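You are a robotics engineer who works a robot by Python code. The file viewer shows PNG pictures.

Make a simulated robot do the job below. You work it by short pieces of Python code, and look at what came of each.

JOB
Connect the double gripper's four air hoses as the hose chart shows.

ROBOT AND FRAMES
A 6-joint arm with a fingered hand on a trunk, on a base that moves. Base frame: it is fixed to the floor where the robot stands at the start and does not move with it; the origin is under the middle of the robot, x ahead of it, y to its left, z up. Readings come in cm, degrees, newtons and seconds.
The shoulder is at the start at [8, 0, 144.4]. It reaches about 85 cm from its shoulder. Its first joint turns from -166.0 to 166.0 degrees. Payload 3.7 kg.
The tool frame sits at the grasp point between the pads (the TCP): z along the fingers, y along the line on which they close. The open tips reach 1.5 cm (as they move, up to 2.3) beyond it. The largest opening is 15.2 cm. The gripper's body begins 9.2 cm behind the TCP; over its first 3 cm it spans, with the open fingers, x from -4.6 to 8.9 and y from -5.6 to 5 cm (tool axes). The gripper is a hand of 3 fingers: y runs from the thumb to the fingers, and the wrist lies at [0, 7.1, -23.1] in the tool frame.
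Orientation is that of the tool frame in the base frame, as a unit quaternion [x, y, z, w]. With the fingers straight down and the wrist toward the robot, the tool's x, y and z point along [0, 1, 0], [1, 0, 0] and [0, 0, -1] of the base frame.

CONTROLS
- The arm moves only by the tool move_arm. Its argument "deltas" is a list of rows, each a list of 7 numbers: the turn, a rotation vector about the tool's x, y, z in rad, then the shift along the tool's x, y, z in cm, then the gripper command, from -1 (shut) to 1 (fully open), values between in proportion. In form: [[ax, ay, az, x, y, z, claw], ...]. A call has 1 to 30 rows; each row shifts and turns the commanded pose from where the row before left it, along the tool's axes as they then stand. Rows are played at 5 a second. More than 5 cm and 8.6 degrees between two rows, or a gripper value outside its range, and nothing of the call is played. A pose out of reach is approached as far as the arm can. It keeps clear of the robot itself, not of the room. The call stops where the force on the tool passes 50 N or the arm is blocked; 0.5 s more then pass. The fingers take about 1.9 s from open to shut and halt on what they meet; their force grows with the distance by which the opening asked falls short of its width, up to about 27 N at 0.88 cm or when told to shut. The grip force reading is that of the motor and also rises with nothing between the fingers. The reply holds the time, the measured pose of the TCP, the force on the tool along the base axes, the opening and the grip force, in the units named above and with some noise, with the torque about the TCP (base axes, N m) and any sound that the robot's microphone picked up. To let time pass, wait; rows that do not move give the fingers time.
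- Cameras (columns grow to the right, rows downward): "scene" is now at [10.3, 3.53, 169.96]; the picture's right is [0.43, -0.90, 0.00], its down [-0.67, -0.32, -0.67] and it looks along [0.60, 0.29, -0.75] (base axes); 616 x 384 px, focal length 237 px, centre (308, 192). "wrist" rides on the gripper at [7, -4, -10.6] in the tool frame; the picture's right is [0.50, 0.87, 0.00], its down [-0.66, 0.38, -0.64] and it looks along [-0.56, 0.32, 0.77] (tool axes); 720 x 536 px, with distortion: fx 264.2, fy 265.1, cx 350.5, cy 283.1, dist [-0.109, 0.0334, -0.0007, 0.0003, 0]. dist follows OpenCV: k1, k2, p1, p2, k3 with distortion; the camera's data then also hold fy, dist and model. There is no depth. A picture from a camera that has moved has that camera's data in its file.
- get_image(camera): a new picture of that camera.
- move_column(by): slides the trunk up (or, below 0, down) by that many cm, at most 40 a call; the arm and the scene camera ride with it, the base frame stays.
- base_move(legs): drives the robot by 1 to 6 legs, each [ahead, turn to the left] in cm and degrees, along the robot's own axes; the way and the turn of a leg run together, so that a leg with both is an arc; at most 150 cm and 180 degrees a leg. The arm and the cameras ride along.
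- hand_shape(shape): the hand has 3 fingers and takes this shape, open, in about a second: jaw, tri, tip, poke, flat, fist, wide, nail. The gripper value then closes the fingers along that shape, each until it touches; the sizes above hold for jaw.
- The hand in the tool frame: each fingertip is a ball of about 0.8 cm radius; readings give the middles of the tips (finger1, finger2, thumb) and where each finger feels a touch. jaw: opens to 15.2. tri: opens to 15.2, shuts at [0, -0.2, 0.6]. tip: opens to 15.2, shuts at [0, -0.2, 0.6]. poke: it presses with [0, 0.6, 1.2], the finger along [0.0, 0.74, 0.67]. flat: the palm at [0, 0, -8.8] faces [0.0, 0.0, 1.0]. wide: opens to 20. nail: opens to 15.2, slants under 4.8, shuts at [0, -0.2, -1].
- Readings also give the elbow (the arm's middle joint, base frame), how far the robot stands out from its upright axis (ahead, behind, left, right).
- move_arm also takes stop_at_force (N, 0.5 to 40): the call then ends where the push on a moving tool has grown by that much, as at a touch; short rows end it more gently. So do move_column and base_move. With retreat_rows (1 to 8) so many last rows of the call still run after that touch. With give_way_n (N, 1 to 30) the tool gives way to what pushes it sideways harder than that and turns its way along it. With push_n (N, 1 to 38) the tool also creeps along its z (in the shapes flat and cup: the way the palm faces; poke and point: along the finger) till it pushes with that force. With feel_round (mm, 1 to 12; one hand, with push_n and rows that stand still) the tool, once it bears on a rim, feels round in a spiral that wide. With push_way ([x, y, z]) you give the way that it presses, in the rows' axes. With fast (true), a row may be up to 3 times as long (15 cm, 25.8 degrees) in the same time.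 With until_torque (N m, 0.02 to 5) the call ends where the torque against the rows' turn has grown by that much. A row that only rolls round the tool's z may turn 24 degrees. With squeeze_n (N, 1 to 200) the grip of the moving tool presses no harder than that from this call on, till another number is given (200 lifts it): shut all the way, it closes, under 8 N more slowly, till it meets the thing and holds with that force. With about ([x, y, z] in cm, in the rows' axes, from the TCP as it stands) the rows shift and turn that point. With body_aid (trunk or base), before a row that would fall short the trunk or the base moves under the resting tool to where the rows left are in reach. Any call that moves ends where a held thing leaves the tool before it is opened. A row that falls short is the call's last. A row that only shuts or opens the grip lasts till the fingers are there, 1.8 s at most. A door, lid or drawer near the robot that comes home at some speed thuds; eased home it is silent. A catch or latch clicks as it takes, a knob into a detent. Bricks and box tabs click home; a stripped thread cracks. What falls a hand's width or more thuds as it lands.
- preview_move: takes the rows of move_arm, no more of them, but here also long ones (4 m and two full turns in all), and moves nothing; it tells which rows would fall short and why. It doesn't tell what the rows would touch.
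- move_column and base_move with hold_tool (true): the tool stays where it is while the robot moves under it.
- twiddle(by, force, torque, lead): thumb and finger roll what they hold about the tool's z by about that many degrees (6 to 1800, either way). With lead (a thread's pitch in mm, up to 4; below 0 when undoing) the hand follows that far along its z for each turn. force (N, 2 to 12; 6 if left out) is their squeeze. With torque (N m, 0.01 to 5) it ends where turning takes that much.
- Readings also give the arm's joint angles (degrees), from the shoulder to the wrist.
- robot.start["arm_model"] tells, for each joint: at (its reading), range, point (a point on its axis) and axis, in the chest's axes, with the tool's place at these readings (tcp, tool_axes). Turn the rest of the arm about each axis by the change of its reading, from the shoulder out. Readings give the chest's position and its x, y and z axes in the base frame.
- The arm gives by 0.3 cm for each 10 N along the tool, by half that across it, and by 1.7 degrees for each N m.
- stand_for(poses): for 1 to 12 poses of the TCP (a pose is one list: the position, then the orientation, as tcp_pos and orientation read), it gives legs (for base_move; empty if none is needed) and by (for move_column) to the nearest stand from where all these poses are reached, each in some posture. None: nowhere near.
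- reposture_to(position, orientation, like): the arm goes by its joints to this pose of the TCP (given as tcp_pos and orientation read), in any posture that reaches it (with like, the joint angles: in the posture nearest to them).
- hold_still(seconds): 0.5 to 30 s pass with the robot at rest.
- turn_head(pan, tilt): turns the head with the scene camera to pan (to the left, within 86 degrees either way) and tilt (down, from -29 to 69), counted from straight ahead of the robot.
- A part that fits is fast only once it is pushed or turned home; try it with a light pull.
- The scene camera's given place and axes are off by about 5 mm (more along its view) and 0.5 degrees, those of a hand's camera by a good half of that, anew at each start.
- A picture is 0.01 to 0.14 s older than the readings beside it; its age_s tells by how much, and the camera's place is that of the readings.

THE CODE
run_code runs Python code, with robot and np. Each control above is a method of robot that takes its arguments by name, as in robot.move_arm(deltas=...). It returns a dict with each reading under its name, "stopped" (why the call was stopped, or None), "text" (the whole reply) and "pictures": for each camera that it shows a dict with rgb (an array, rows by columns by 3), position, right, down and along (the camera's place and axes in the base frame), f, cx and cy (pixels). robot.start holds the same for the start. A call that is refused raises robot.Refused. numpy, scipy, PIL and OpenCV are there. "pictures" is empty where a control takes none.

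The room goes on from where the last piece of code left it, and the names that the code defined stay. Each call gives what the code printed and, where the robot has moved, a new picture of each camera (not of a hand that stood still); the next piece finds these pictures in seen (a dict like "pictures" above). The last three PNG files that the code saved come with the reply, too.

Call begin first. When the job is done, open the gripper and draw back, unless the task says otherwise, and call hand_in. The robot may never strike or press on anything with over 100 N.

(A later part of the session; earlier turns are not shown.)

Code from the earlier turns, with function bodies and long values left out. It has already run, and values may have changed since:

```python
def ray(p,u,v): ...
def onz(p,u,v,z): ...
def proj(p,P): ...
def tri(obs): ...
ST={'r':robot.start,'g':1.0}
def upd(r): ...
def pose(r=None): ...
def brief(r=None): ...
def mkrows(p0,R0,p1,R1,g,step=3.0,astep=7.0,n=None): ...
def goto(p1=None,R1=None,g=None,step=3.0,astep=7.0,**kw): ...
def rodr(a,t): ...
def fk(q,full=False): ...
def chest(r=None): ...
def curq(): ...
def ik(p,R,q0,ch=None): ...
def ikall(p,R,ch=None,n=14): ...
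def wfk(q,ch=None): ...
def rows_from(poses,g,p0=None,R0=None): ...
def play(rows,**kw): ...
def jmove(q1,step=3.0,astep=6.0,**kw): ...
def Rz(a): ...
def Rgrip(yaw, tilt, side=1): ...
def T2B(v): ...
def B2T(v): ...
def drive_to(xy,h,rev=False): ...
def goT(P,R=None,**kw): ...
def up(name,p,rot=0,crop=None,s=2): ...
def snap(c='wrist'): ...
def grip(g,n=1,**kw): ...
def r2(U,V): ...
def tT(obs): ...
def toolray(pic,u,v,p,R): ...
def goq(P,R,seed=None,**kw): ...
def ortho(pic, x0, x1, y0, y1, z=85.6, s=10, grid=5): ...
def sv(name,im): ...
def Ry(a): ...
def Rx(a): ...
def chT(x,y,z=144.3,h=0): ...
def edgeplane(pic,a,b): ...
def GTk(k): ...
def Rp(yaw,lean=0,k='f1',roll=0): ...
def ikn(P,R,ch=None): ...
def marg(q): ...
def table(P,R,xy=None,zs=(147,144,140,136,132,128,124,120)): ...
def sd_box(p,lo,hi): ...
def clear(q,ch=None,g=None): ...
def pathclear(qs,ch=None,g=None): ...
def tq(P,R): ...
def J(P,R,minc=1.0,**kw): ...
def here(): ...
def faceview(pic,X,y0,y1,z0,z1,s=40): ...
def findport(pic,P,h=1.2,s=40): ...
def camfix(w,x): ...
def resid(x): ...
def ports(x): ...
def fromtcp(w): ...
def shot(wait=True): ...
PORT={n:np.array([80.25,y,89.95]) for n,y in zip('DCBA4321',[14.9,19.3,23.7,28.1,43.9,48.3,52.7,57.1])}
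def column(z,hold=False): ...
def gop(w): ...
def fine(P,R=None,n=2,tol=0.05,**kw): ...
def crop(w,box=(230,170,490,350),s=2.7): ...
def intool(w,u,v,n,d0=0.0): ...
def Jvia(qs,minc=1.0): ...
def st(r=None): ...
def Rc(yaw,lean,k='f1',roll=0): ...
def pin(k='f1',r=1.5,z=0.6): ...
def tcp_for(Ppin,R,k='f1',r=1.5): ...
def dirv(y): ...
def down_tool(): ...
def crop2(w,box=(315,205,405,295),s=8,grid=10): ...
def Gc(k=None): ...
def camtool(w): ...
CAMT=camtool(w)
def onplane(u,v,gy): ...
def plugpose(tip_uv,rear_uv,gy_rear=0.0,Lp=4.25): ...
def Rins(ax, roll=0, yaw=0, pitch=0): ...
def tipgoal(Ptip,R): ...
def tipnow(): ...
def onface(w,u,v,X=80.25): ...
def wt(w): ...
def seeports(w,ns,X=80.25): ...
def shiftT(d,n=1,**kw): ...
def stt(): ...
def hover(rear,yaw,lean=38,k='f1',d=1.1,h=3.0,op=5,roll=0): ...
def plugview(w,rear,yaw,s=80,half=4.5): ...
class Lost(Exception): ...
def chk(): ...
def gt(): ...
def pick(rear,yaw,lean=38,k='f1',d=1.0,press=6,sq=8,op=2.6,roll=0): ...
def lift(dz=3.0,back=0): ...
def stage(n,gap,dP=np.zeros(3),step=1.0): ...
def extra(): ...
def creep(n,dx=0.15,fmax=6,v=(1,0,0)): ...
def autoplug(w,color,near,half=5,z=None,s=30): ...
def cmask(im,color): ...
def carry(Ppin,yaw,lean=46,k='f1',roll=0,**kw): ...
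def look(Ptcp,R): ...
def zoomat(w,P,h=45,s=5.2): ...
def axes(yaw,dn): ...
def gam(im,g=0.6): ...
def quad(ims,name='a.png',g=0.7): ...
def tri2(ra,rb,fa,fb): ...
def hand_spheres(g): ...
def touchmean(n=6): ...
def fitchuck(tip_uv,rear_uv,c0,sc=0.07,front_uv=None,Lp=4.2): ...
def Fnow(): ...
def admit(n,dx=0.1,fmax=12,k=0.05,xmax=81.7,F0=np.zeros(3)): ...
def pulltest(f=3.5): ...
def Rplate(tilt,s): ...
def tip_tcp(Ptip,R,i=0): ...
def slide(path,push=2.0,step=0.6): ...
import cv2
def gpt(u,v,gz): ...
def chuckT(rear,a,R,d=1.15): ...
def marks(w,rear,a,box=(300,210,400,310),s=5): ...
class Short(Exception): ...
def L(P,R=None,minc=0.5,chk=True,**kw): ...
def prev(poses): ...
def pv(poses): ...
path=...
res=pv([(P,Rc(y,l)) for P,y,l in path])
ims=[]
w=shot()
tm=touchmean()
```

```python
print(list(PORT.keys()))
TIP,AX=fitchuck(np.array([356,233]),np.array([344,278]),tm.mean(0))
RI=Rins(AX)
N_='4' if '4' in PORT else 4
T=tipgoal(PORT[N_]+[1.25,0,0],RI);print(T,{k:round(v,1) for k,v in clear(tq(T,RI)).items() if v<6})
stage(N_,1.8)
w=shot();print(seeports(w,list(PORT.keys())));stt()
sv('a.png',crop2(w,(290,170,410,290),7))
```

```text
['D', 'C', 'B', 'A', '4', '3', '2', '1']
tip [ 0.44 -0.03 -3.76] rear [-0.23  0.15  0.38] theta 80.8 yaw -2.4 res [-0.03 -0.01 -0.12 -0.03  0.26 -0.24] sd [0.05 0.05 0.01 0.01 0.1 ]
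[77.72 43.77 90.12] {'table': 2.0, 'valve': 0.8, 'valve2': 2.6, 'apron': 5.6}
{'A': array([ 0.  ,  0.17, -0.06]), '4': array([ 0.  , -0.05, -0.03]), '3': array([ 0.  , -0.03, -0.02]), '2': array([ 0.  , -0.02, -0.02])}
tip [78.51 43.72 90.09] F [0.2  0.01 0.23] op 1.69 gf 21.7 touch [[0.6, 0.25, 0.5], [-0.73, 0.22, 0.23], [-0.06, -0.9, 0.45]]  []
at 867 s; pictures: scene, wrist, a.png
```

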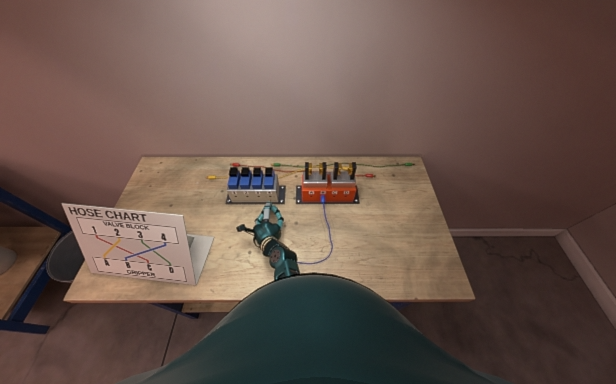

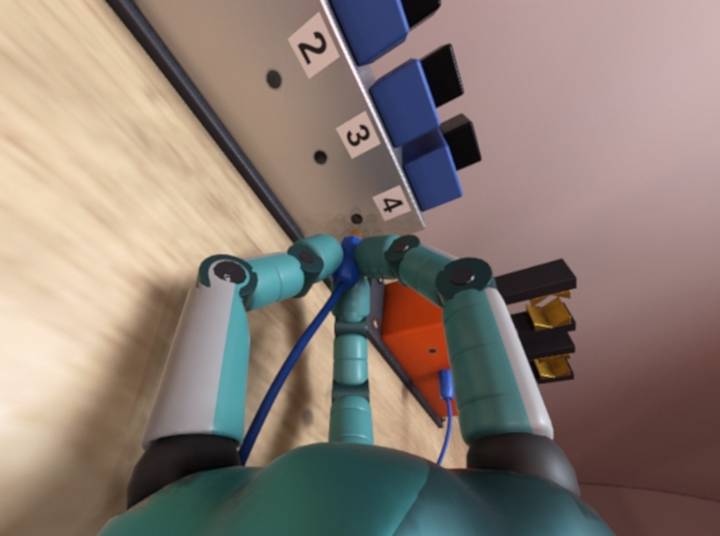

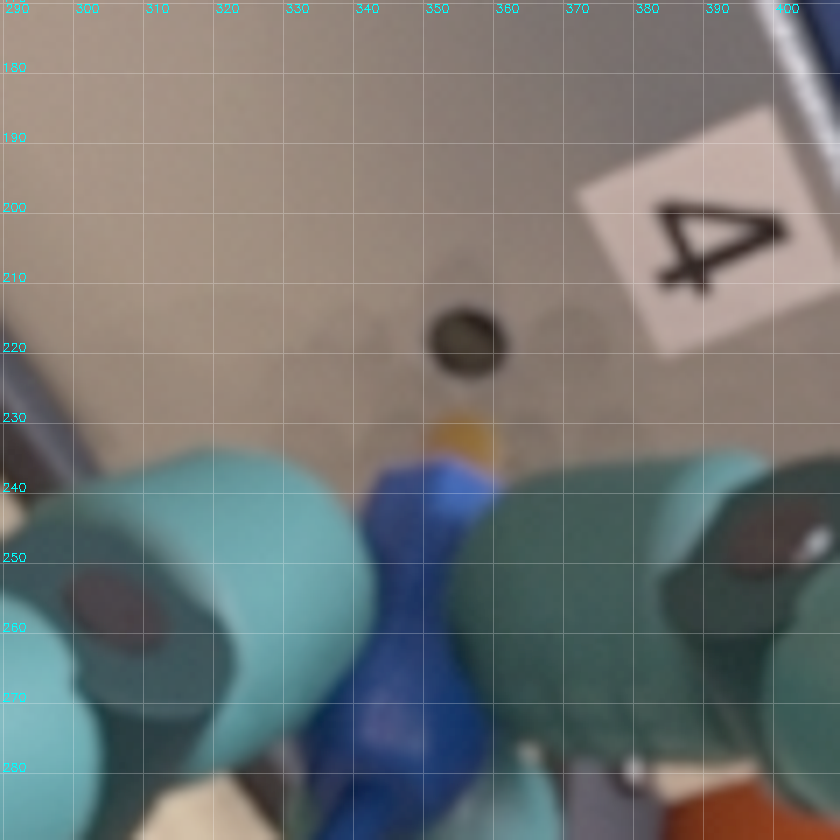

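```python
dP=seeports(w,['4'])['4']
stage('4',0.35,dP);stt()
ims=[crop2(shot(),(310,200,400,290),6)]
creep(7,0.13,5)
ims.append(crop2(shot(),(310,200,400,290),6));quad(ims)
```

```text
tip [79.94 43.8  89.86] F [0.31 0.05 0.7 ] op 1.69 gf 21.8 touch [[0.64, 0.17, 0.51], [-0.74, 0.17, 0.25], [0.07, -0.95, 0.35]]  []
[80.12 43.85 89.89] F [0.2  0.17 0.23] gf 21.9 [[0.7, 0.1, -0.4], [-0.5, -0.5, -0.4], [-0.6, 0.7, -0.4]] 
[80.28 43.78 89.76] F [ 0.23  0.08 -0.11] gf 22.3 [[0.7, 0.2, -0.5], [-0.5, -0.5, -0.3], [-0.5, 0.7, -0.4]] 
[80.46 43.83 89.79] F [-0.    0.36 -0.32] gf 22.3 [[0.6, 0.2, -0.4], [-0.6, -0.5, -0.2], [-0.4, 0.7, -0.4]] 
[80.42 43.93 89.84] F [-0.03 -0.04 -0.06] gf 22.3 [[0.6, 0.2, -0.4], [-0.6, -0.5, -0.3], [-0.5, 0.8, -0.4]] 
[80.51 43.85 89.88] F [-1.48 -0.2  -0.2 ] gf 21.6 [[0.6, 0.2, -0.5], [-0.5, -0.5, -0.2], [-0.5, 0.8, -0.4]] 
[80.57 43.82 89.87] F [-3.03 -0.69 -0.17] gf 22.4 [[0.6, 0.2, -0.5], [-0.5, -0.5, -0.3], [-0.4, 0.8, -0.4]] 
[80.63 43.9  89.88] F [-4.27 -0.64  0.14] gf 22.5 [[0.6, 0.1, -0.5], [-0.6, -0.5, -0.3], [-0.4, 0.8, -0.4]]
at 880 s; pictures: scene, wrist, a.png
```

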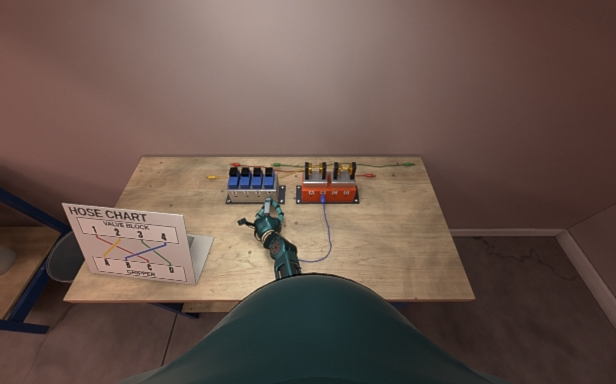

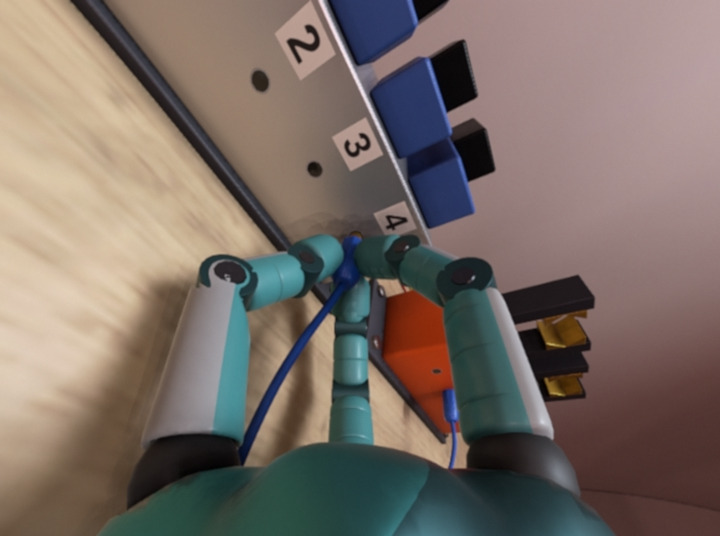

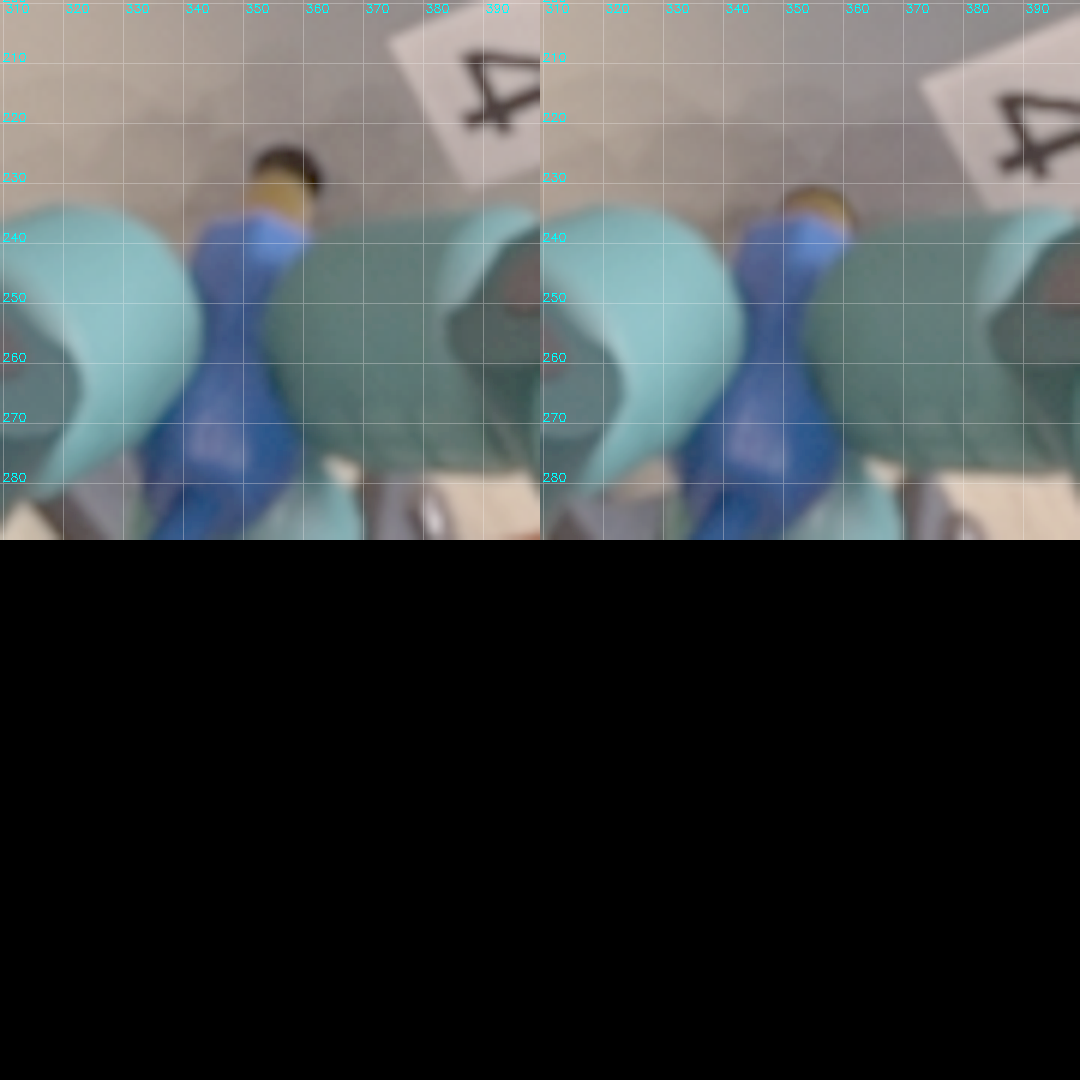

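```python
admit(10,0.1,12)
ims=[crop2(shot(),(310,200,400,290),6)]
if not extra(): 
    print('second');admit(10,0.1,19)
ims.append(crop2(shot(False),(310,200,400,290),6));quad(ims)
```

```text
[80.73 43.73 89.81] F [-5.04 -0.69 -0.16] gf 21.6 [[0.6, 0.1, -0.5], [-0.5, -0.5, -0.2], [-0.5, 0.8, -0.4]] 
[80.99 43.94 89.89] F [-3.66  0.5   0.12] gf 21.9 [[0.6, 0.1, -0.6], [-0.5, -0.6, -0.3], [-0.4, 0.8, -0.4]] 
[81.   43.96 89.87] F [-3.43  0.16  0.55] gf 21.8 [[0.6, 0.1, -0.5], [-0.5, -0.6, -0.3], [-0.5, 0.8, -0.3]] 
[81.01 43.97 89.88] F [-4.96  0.14 -0.03] gf 22.3 [[0.6, 0.1, -0.4], [-0.5, -0.5, -0.3], [-0.4, 0.8, -0.5]] 
[81.03 43.96 89.88] F [-6.5  -0.44  0.13] gf 21.7 [[0.6, 0.1, -0.4], [-0.5, -0.5, -0.3], [-0.5, 0.8, -0.4]] 
[80.93 43.81 89.76] F [-7.94 -0.17  1.  ] gf 22.1 [[0.7, 0.1, -0.4], [-0.4, -0.5, -0.3], [-0.5, 0.7, -0.4]] 
[80.98 43.82 89.77] F [-9.65 -0.25  0.9 ] gf 22.3 [[0.6, 0.1, -0.5], [-0.5, -0.6, -0.3], [-0.4, 0.8, -0.4]] 
[80.96 43.84 89.94] F [-10.29   0.39   0.85] gf 21.5 [[0.7, 0.2, -0.5], [-0.5, -0.5, -0.3], [-0.5, 0.8, -0.4]] 
[81.13 43.96 89.93] F [-10.6   -0.36   0.22] gf 22.0 [[0.7, 0.1, -0.5], [-0.5, -0.5, -0.3], [-0.4, 0.7, -0.4]] 
[81.16 43.93 89.92] F [-11.81   0.41   0.51] gf 22.0 [[0.6, 0.0, -0.5], [-0.5, -0.5, -0.3], [-0.4, 0.8, -0.4]] 
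second
[81.28 43.89 89.88] F [-13.91  -0.31   0.21] gf 22.3 [[0.7, 0.1, -0.4], [-0.6, -0.5, -0.4], [-0.3, 0.8, -0.4]] 
[81.31 43.87 89.88] F [-14.7    0.46   0.06] gf 22.0 [[0.6, 0.1, -0.4], [-0.5, -0.5, -0.3], [-0.4, 0.7, -0.4]] 
[81.72 43.93 89.95] F [-10.71  -0.26  -0.6 ] gf 22.1 [[0.6, 0.2, -0.4], [-0.5, -0.6, -0.3], [-0.4, 0.8, -0.4]] ['heard: snap']
at 897 s; pictures: scene, wrist, a.png
```

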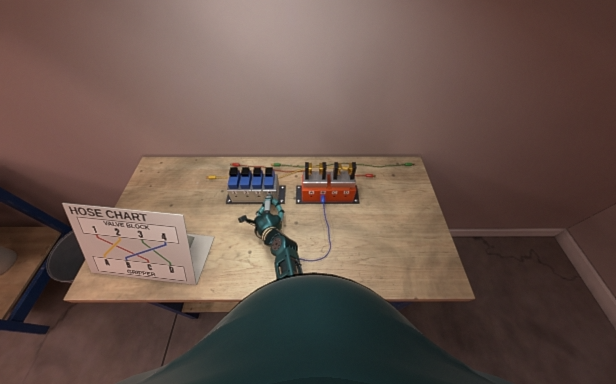

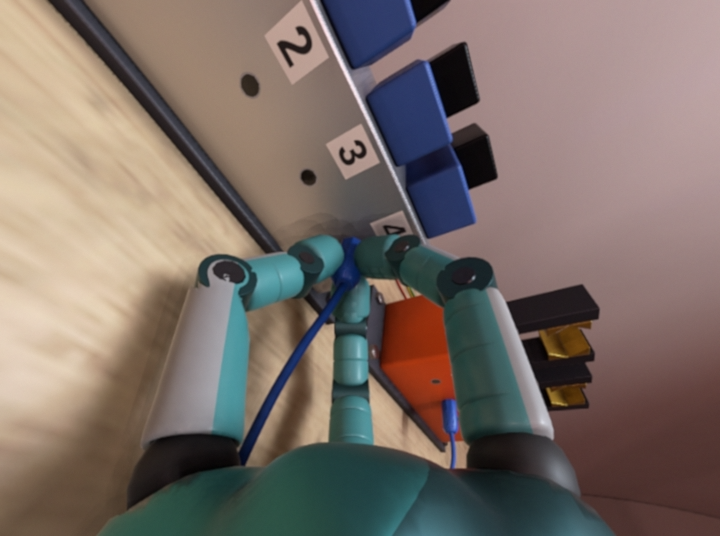

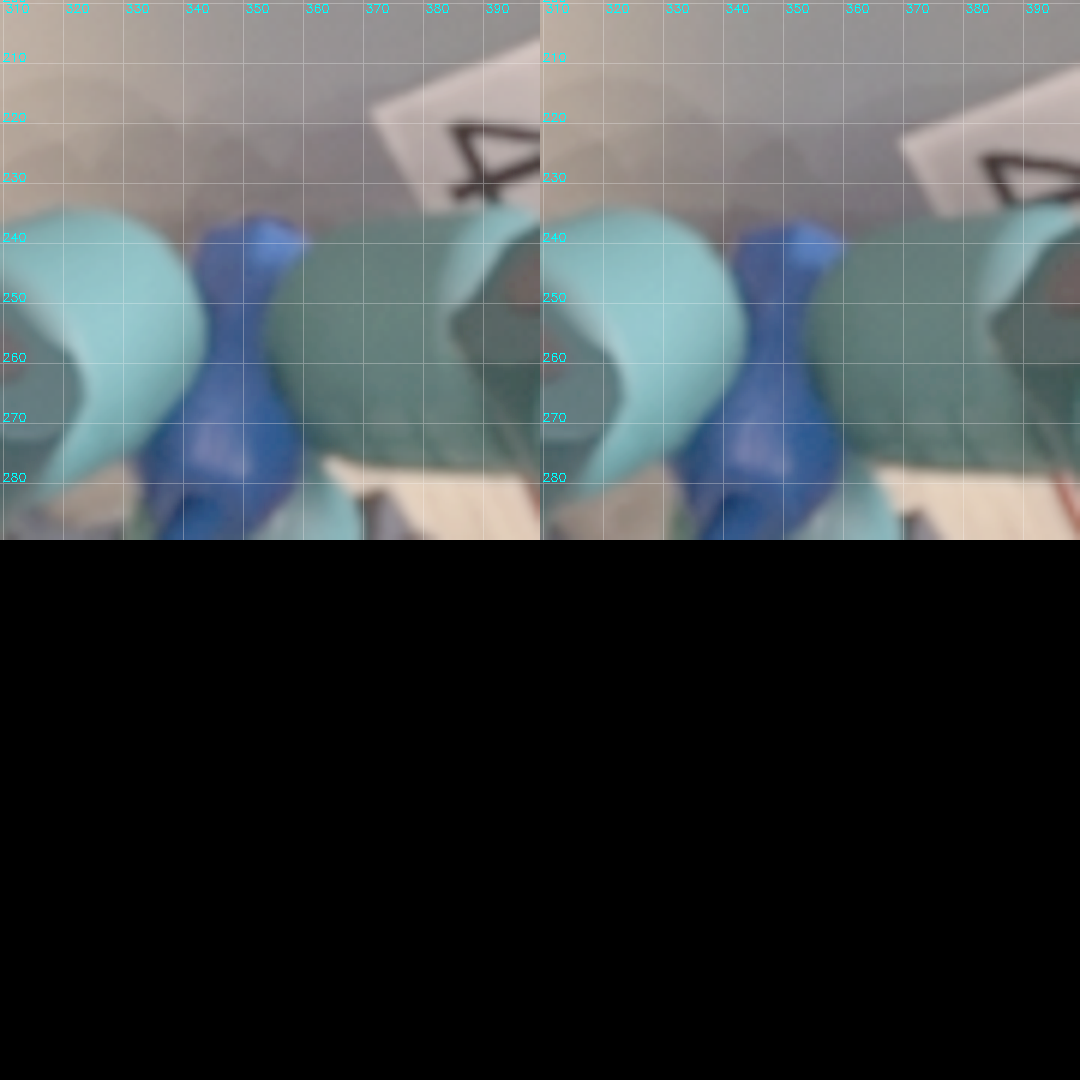

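```python
def release():
    shiftT([0.08,0,0]);grip(gop(3.2),4);gt()
    shiftT([-1,0,2.5],5,stop_at_force=3);print(ST['r']['stopped'],Fnow())
    shiftT([-3,0,6],5);print(ST['r']['stopped'],Fnow())
pulltest(3)
release()
w=shot()
s=snap('scene');sv('b.png',cv2.resize(s['rgb'][130:320,180:420],None,fx=4,fy=4,interpolation=cv2.INTER_CUBIC))
```

```text
pull [81.7  43.94 89.97] [-7.25 -0.08 -1.59] 
 pull [81.69 43.93 89.98] [-4.19  0.   -2.21] 
 pull [81.59 43.97 90.09] [-2.64 -0.07 -3.41] 
 pull [81.6  43.96 90.09] [-2.7  -0.17 -3.02] 
 pull [81.59 43.98 90.09] [-1.4   0.02 -3.29] 
 pull [81.57 43.98 90.07] [ 1.05 -0.19 -1.36] 
 pull [81.56 43.98 90.07] [ 1.68  0.02 -2.15] 
 pull [81.55 43.97 90.08] [ 2.99 -0.04 -2.1 ] 
 pull [81.59 43.9  90.08] [ 4.66 -0.14 -2.26] 
  G tips [[2.43, 0.04, -0.54], [-1.17, -2.07, -0.56], [-1.18, 2.11, -0.55]] touch [] op 3.26 gf 0.0 F [-0.25 -0.16 -0.23] z 90.26
None [-0.21 -0.07  0.4 ]
None [-0.1   0.02  0.7 ]
at 916 s; pictures: scene, wrist, b.png
```

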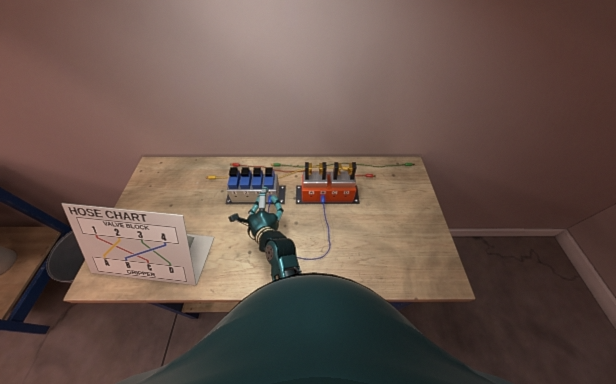

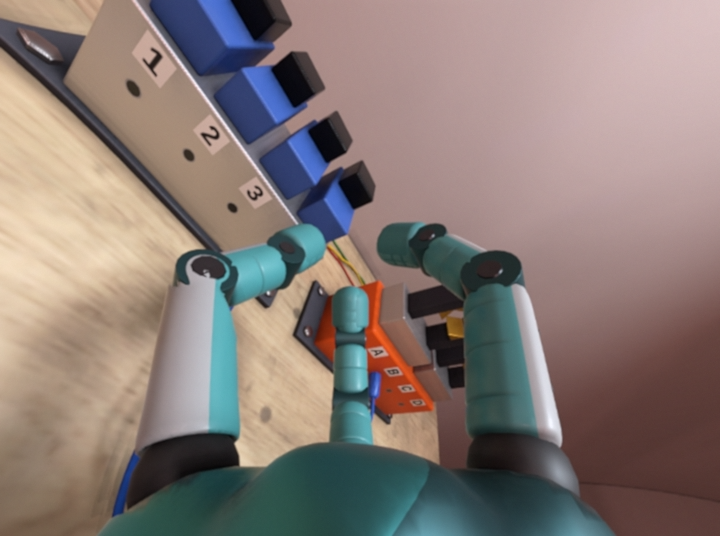

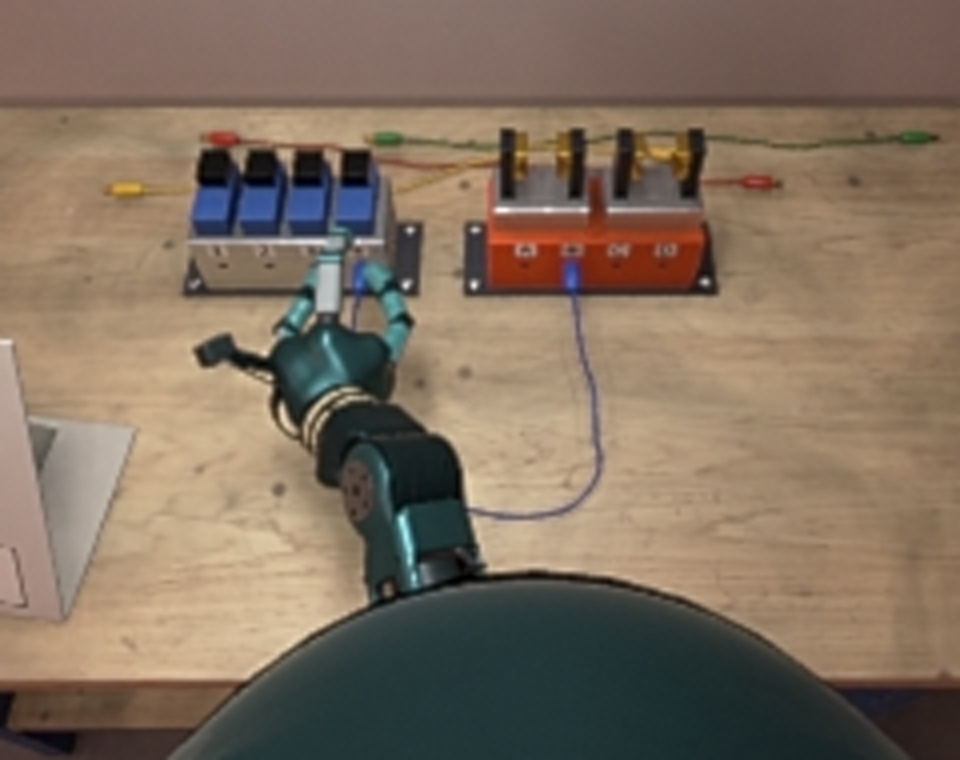

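```python
column(147)
print(here(),curq())
P,R=[52,25,103],Rc(0,20)
print(table(P,R),pv([(P,R)]))
L(P,R)
print(ST['r']['stands out'])
drive_to(T2B([17,-58,0]),9.2)
```

```text
[ 73.72  43.57 105.53] [-16.5  -6.1 104.3  33.7 -41.8  34.2]
147:-22(e133) 144:-27(e137) 140:-33(e142) 136:-36(e146) 132:-35(e149) 128:-31(e151) 124:-26(e151) 120:-20(e149) would fall short: row 1 (row 1: joint 5 at its end (1 is at the shoulder); short by 7.1 cm and 16.0 degrees; n
Traceback (most recent call last):
  File "code144", line 6, in <module>
    L(P,R)
    ~^^^^^
  File "code136", line 6, in L
    qs=[tq(P0+(P-P0)*s,R0@Rot.from_rotvec(rv*s).as_matrix()) for s in np.linspace(0.05,1,20)]
        ~~^^^^^^^^^^^^^^^^^^^^^^^^^^^^^^^^^^^^^^^^^^^^^^^^^^
  File "code25", line 38, in tq
    assert marg(q)>0.5,'limit %s'%q
           ^^^^^^^^^^^
AssertionError: limit [  15.57   -9.66  134.11   40.93 -116.47   54.46]
at 917 s; pictures: scene, wrist
```

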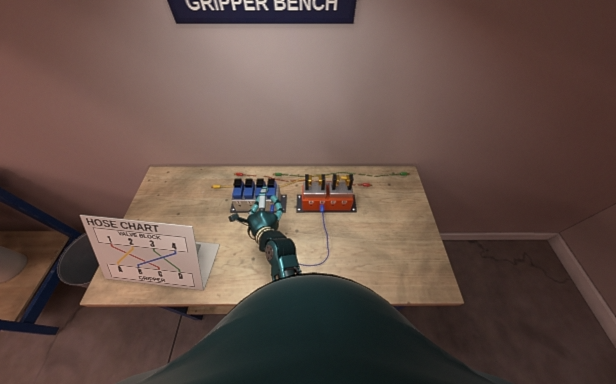

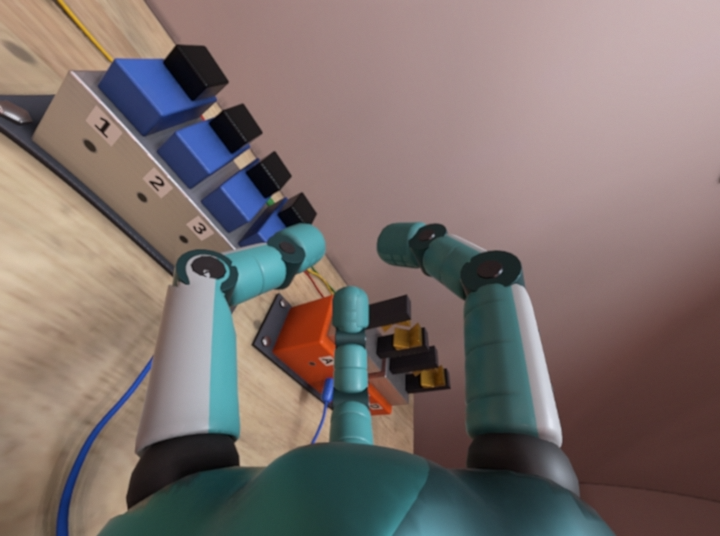

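```python
for P,R in [([62,32,106],Rc(0,60)),([60,30,102],Rc(0,50)),([55,25,100],Rc(-30,45))]:
    print(table(P,R,zs=(147,)),pv([(P,R)]))
P,R=[60,32,102],Rc(0,55)
L(P,R)
print(ST['r']['stands out'])
drive_to(T2B([17,-58,0]),9.2)
```

```text
147:15(e132) OK
147:18(e129) OK
147:14(e133) would fall short: row 1 (row 1: the arm would meet the robot's body; short by 10.7 cm and 19.0 degrees; no cle
[44.2, 26.8, 30.4, 30.4]
[[0, -91.12663931096051], [87.11075605883089, 0], [0, 91.02663931096049]] None [21.48, -55.32, 6.8] [ 12.36 -58.04   0.  ]
at 932 s; pictures: scene, wrist
```

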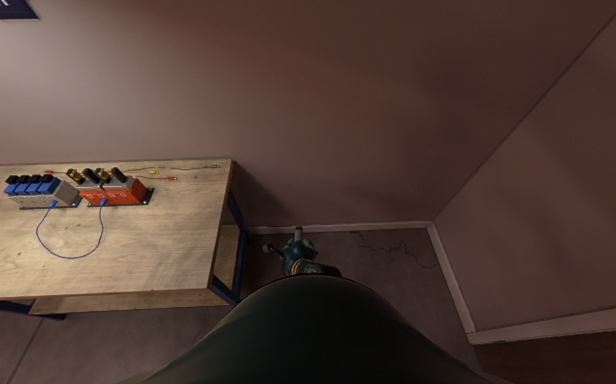

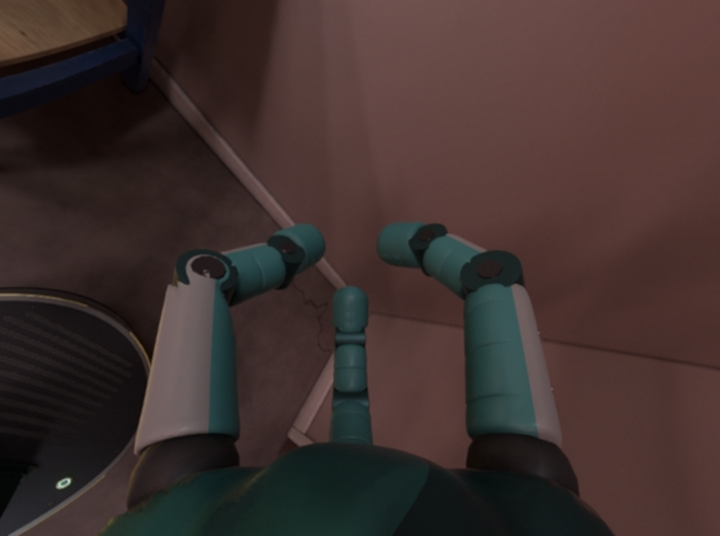

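```python
s=seen['scene']
print(B2T(onz(s,430,229,0)),B2T(onz(s,468,340,0)),B2T(onz(s,250,235,0)),B2T(onz(s,236,304,0)))
drive_to(T2B([54,-72,0]),9.2+55)
```

```text
[ 103.26 -158.89    0.  ] [  28.14 -157.02    0.  ] [103.75 -16.09   0.  ] [ 54.24 -11.8    0.  ]
[[0, -16.13032387187863], [43.91783462129266, 0], [0, 73.53032387187864]] None [65.24, -62.59, 64.1] [ 54.39 -72.22   0.  ]
at 938 s; pictures: scene, wrist
```

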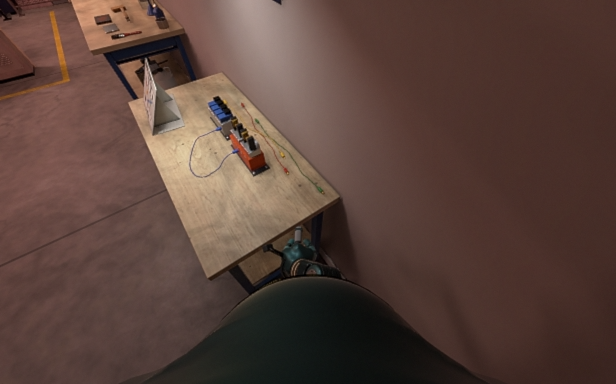

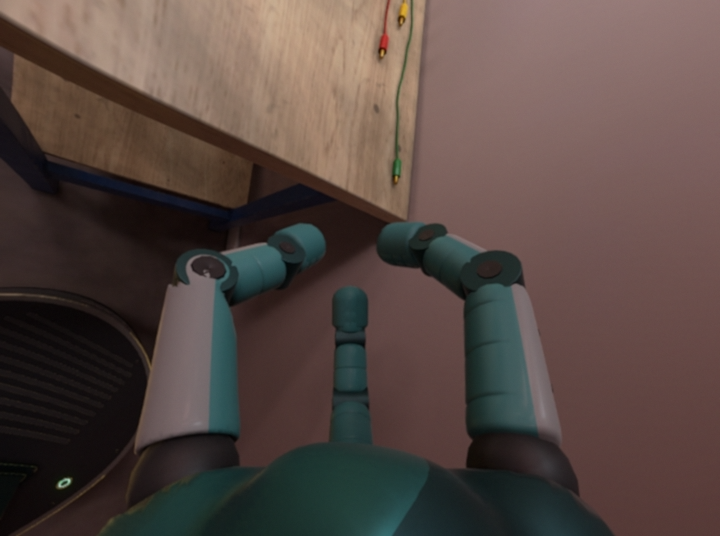

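```python
drive_to(T2B([70,-50,0]),9.2+80)
print(here(),curq())
def camlook(C,R):
    # TCP position that puts the wrist camera at C
    return np.array(C,float)-B2T(R@CAMT['position'])
for yaw in (60,90,120):
  for lean in (20,40):
    R=Rc(yaw,lean);P=[88,0,99];print(yaw,lean,table(P,R,zs=(147,140,132)),B2T(R@CAMT['along']).round(2),B2T(R@CAMT['position']).round(1))
```

```text
[[0, 0.012304919845746554], [27.14925510956918, 0], [0, 25.087695080154276]] None [77.4, -38.02, 89.0] [ 70.33 -49.91   0.  ]
[ 74.37  -8.64 102.03] [ 10.5 -21.5 128.7  39.4 -83.4  36.4]
60 20 147:6(e92) 140:-5(e102) 132:-16(e109) [ 0.46 -0.31 -0.83] [-6.   3.7 11.2]
60 40 147:23(e105) 140:11(e116) 132:-3(e125) [ 0.61 -0.06 -0.79] [-7.9  0.3 10.6]
90 20 147:-8(e82) 140:-19(e92) 132:-29(e99) [ 0.56 -0.03 -0.83] [-7.   0.2 11.2]
90 40 147:4(e94) 140:-7(e105) 132:-17(e113) [ 0.56  0.25 -0.79] [-7.  -3.7 10.6]
120 20 147:-16(e69) 140:-29(e80) 132:-41(e88) [ 0.5   0.25 -0.83] [-6.1 -3.3 11.2]
120 40 147:-9(e75) 140:-21(e86) 132:-31(e95) [ 0.35  0.5  -0.79] [-4.2 -6.7 10.6]
at 942 s; pictures: scene, wrist
```

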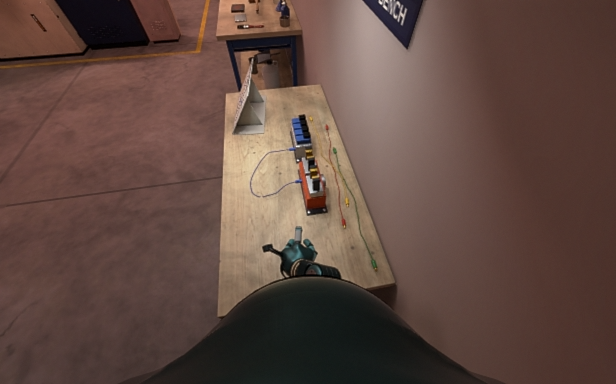

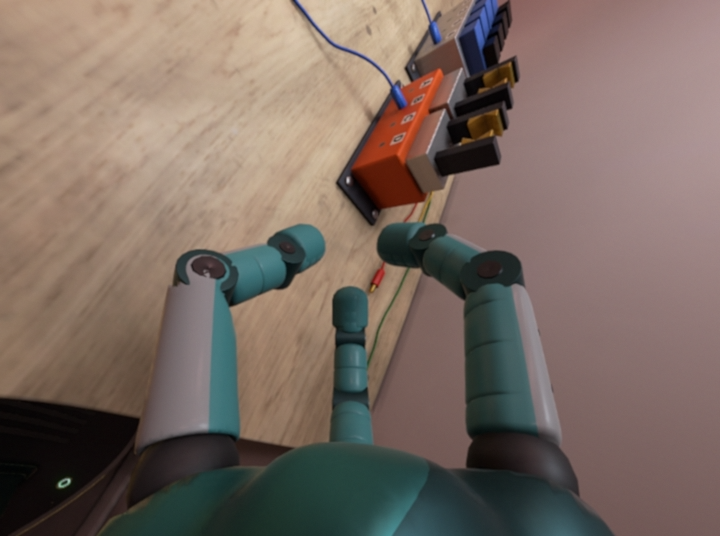

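```python
R=Rc(70,40)
L([92,-2,96],R)
VA=shot()
sv('a.png',gam(ortho(wt(VA),85,107,-22,40,z=85.6,s=20,grid=2),0.75))
```

```text
at 944 s; pictures: scene, wrist, a.png
```

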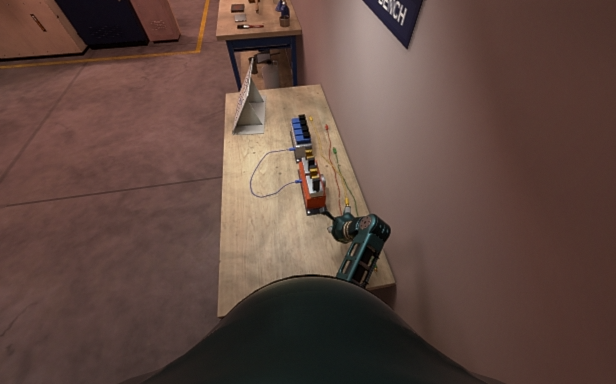

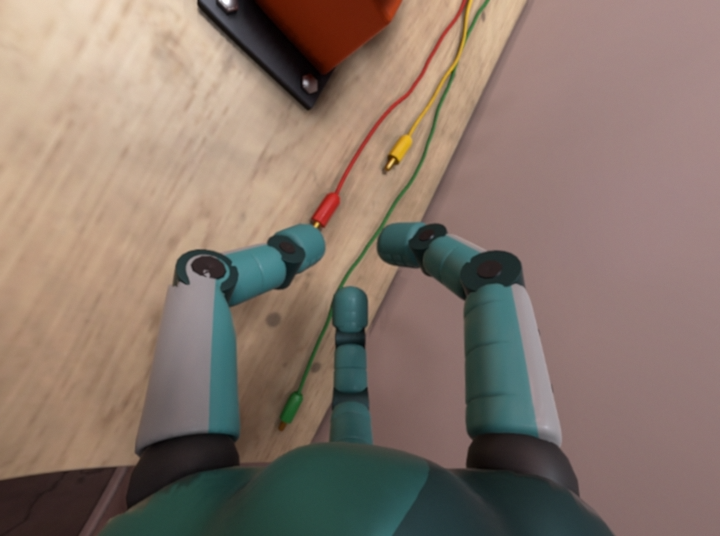

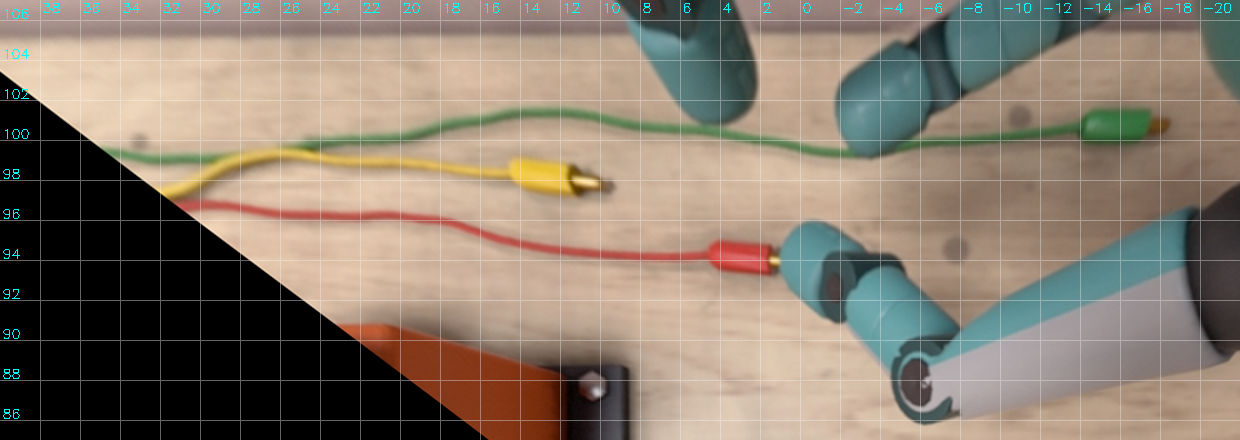

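```python
def cl(T,R,g=None,lim=5):
    q,D=ikn(T,R)
    if q is None: return 'far'
    return 'm%.0f '%marg(q)+str(q.round(0))+str({k:round(v,1) for k,v in clear(q,g=g).items() if v<lim})
for k in ('f1','f2','thumb'):
  for yaw in (84,72):
    for lean in (33,42):
        T,R=hover([98.0,11.4],yaw,lean,k,1.3)
        print(k,yaw,lean,cl(T,R,gop(2.6)),table(T,R,zs=(140,132,124)))
```

```text
f1 84 33 far 140:- 132:20(e34) 124:5(e54)
f1 84 42 far 140:- 132:21(e49) 124:8(e65)
f1 72 33 far 140:- 132:22(e47) 124:9(e63)
f1 72 42 far 140:29(e31) 132:25(e59) 124:13(e73)
f2 84 33 far 140:36(e38) 132:34(e62) 124:21(e74)
f2 84 42 far 140:49(e51) 132:40(e71) 124:27(e83)
f2 72 33 far 140:28(e30) 132:29(e58) 124:16(e71)
f2 72 42 far 140:44(e46) 132:34(e68) 124:21(e81)
Traceback (most recent call last):
  File "code149", line 9, in <module>
    T,R=hover([98.0,11.4],yaw,lean,k,1.3)
        ~~~~~^^^^^^^^^^^^^^^^^^^^^^^^^^^^
  File "code60", line 3, in hover
    R=Rc(yaw,lean,k,roll);Pp=np.r_[rear[:2],0]+d*dirv(yaw)+[0,0,ZT+0.83];T=tcp_for(Pp,R,k)
  File "code49", line 2, in Rc
    def Rc(yaw,lean,k='f1',roll=0): return RT@Rz(yaw)@Rx(roll)@Ry(-lean)@Rz(180)@GTk(k)
                                                                                 ~~~^^^
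  File "code24", line 3, in GTk
    d={'f1':np.array([-np.sqrt(3)/2,-.5,0]),'th':np.array([0,1.,0]),'f2':np.array([np.sqrt(3)/2,-.5,0])}[k]
      ~~~~~~~~~~~~~~~~~~~~~~~~~~~~~~~~~~~~~~~~~~~~~~~~~~~~~~~~~~~~~~~~~~~~~~~~~~~~~~~~~~~~~~~~~~~~~~~~~~^^^
KeyError: 'thumb'
at 944 s; pictures: none, as the robot has not moved
```

```python
def cl(T,R,g=None,lim=5,z=None):
    cp,cR=chest();cp=cp.copy()
    if z: cp[2]=z
    q,D=ikn(T,R,(cp,cR))
    if q is None: return 'far'
    return 'm%.0f '%marg(q)+str(q.round(0))+str({k:round(v,1) for k,v in clear(q,(cp,cR),g=g).items() if v<lim})
for k in ('f1','f2','th'):
  for yaw in (90,84,72):
    for lean in (33,40):
        T,R=hover([98.0,11.4],yaw,lean,k,1.3)
        print(k,yaw,lean,cl(T,R,gop(2.6),z=134))
```

```text
f1 90 33 far
f1 90 40 m25 [ 27.  51.  29.  36. -90.   7.]{'table': -0.2, 'wall': -2.7, 'grip': 2.7, 'gripjaw': 1.7, 'gripfing': 2.7, 'apron': 3.5}
f1 84 33 m18 [ 25.  56.  20.  34. -87.  16.]{'table': -0.1, 'wall': -1.8, 'grip': 2.5, 'gripjaw': 0.8, 'gripfing': 1.9, 'apron': 3.5}
f1 84 40 m25 [ 27.  45.  40.  37. -90.  16.]{'table': -0.2, 'wall': -1.5, 'grip': 2.3, 'gripjaw': 1.0, 'gripfing': 2.1, 'apron': 3.5}
f1 72 33 m26 [ 24.  46.  41.  35. -89.  33.]{'table': -0.1, 'wall': 0.1, 'grip': 2.6, 'gripjaw': 0.9, 'gripfing': 2.0, 'apron': 3.5}
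f1 72 40 m28 [ 25.  39.  52.  37. -87.  30.]{'table': -0.2, 'wall': 0.9, 'grip': 2.0, 'gripjaw': 0.3, 'gripfing': 1.6, 'apron': 3.5}
f2 90 33 m41 [ 14.  37.  59. -28. -74. -71.]{'table': -0.1, 'wall': 3.0, 'grip': 4.6, 'apron': 3.5}
f2 90 40 m45 [ 15.  32.  66. -25. -70. -70.]{'table': -0.2, 'wall': 3.0, 'grip': 4.8, 'apron': 3.5}
f2 84 33 m38 [ 13.  38.  58. -30. -77. -65.]{'table': -0.1, 'wall': 3.3, 'grip': 4.2, 'gripfing': 4.8, 'apron': 3.5}
f2 84 40 m42 [ 14.  32.  65. -29. -73. -63.]{'table': -0.2, 'wall': 3.4, 'grip': 4.3, 'apron': 3.5}
f2 72 33 m32 [ 11.  40.  53. -34. -83. -51.]{'table': -0.1, 'wall': 4.1, 'grip': 3.6, 'gripjaw': 4.9, 'gripfing': 3.0, 'apron': 3.5}
f2 72 40 m36 [ 11.  34.  62. -34. -79. -49.]{'table': -0.2, 'wall': 4.2, 'grip': 3.5, 'gripfing': 4.2, 'apron': 3.5}
th 90 33 m58 [ 26.  27.  64.  61. -40. 114.]{'table': -0.1, 'wall': -1.1, 'grip': 4.6, 'apron': 3.5}
th 90 40 m61 [ 27.  25.  63.  76. -38. 100.]{'table': -0.2, 'wall': -1.1, 'grip': 4.8, 'apron': 3.5}
th 84 33 m49 [ 24.  25.  67.  53. -34. 123.]{'table': -0.1, 'wall': -1.0, 'grip': 4.2, 'apron': 3.5}
th 84 40 m65 [ 25.  23.  67.  71. -30. 106.]{'table': -0.2, 'wall': -0.8, 'grip': 4.3, 'apron': 3.5}
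th 72 33 m21 [ 19.  23.  71.  28. -24. 151.]{'table': -0.1, 'wall': -0.4, 'grip': 3.5, 'gripjaw': 4.9, 'apron': 3.5}
th 72 40 m40 [ 20.  20.  71.  47. -16. 132.]{'table': -0.2, 'wall': 0.0, 'grip': 3.5, 'apron': 3.5}
at 944 s; pictures: none, as the robot has not moved
```

```python
R=Rc(84,36,'f2')
L([88,-6,99],Rc(70,40))
J([88,-6,99],R)
print(curq())
L([93,2,103],R)
column(134)
T,R=hover([98.0,11.4],84,36,'f2',1.4)
grip(gop(4.5),3)
L(T+[0,0,3.2],R)
w=shot();sv('a.png',plugview(w,[98.0,11.4],84))
```

```text
J clear {}
jmove err [-0.18 -0.13 -0.18] [ 0.12 -0.24 -0.01  0.43  0.16  0.01]
[  9.5  -2.  115.5 -30.1 -92.  -69.1]
at 958 s; pictures: scene, wrist, a.png
```

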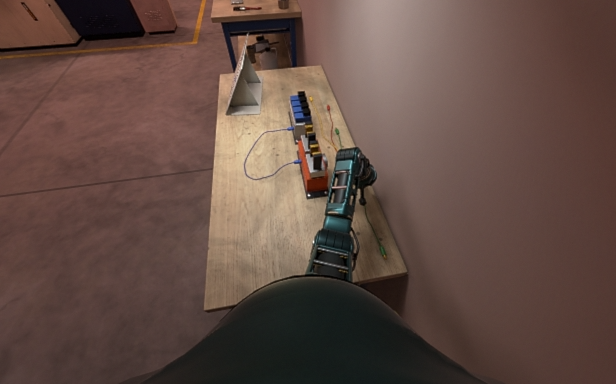

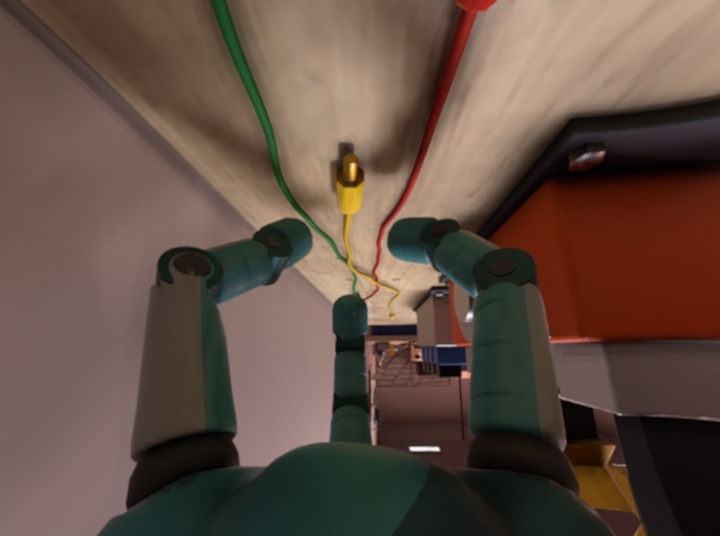

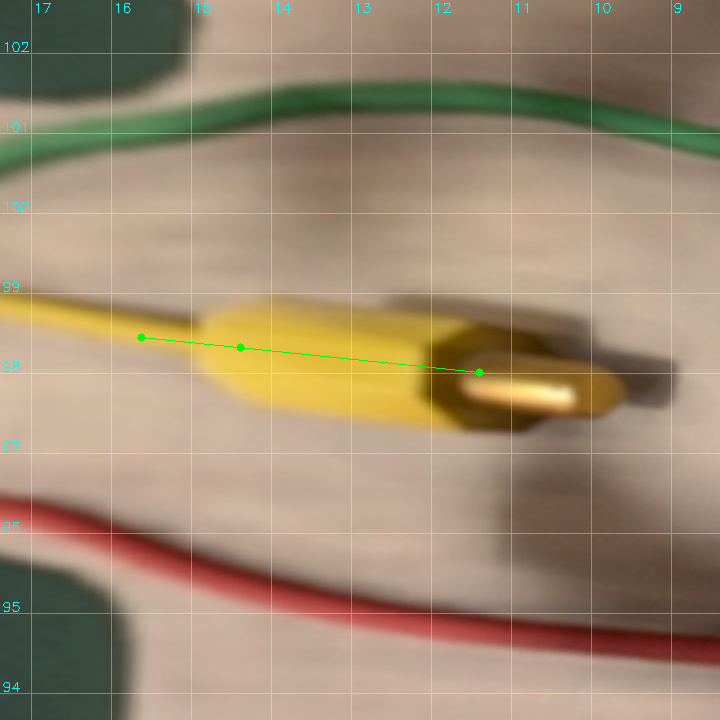

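```python
ims=pick([97.93,11.25],84,36,k='f2',d=1.4)
lift(2.0)
ims.append(crop(shot(False)));quad(ims)
```

```text
STOP stopped in row 11: the force on the tool changed by as much as was asked; the commanded pose now lies on the row's line, as far along as the tool got
off by [-0.03 -0.04  0.49] 0.3
[-0.04 -0.04  0.19]
  G tips [[2.14, -0.13, -0.59], [-1.06, -1.84, -0.62], [-1.01, 1.87, -0.62]] touch [None, None, [-0.69, 2.28, -1.53]] op 2.72 gf 0.1 F [0.44 0.84 1.7 ] z 87.10
  G tips [[1.56, -0.09, -0.55], [-0.82, -1.4, -0.54], [-0.78, 1.15, -0.41]] touch [None, None, [-0.22, 1.13, -0.71]] op 1.95 gf 0.9 F [ 0.8  -0.94  5.98] z 87.02
  G tips [[1.56, 0.04, -0.66], [-0.75, -1.4, -0.63], [-0.83, 1.5, -0.51]] touch [[1.39, 0.47, -1.29], None, [-0.38, 1.59, -1.18]] op 2.02 gf 0.7 F [ 1.45 -0.41  4.72] z 86.93
  G tips [[1.51, -0.0, -0.54], [-0.35, -0.8, -0.43], [-0.73, 1.22, -0.48]] touch [[1.07, 0.4, -0.69], [-0.4, -0.35, -0.89], [-0.3, 1.32, -0.99]] op 1.68 gf 5.0 F [1.67 0.11 5.08] z 86.90
  G tips [[1.42, 0.07, -0.66], [-0.38, -0.66, -0.31], [-0.73, 1.22, -0.48]] touch [[1.1, 0.38, -0.77], [-0.2, -0.24, -0.88], [-0.16, 1.06, -0.69]] op 1.54 gf 6.2 F [ 0.38 -0.16  0.1 ] z 87.37
  G tips [[1.42, 0.07, -0.66], [-0.38, -0.66, -0.31], [-0.65, 1.2, -0.5]] touch [[1.13, 0.35, -0.76], [-0.2, -0.28, -0.96], [-0.12, 1.04, -0.74]] op 1.39 gf 7.2 F [-0.31 -0.05 -0.1 ] z 88.59
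at 972 s; pictures: scene, wrist, a.png
```

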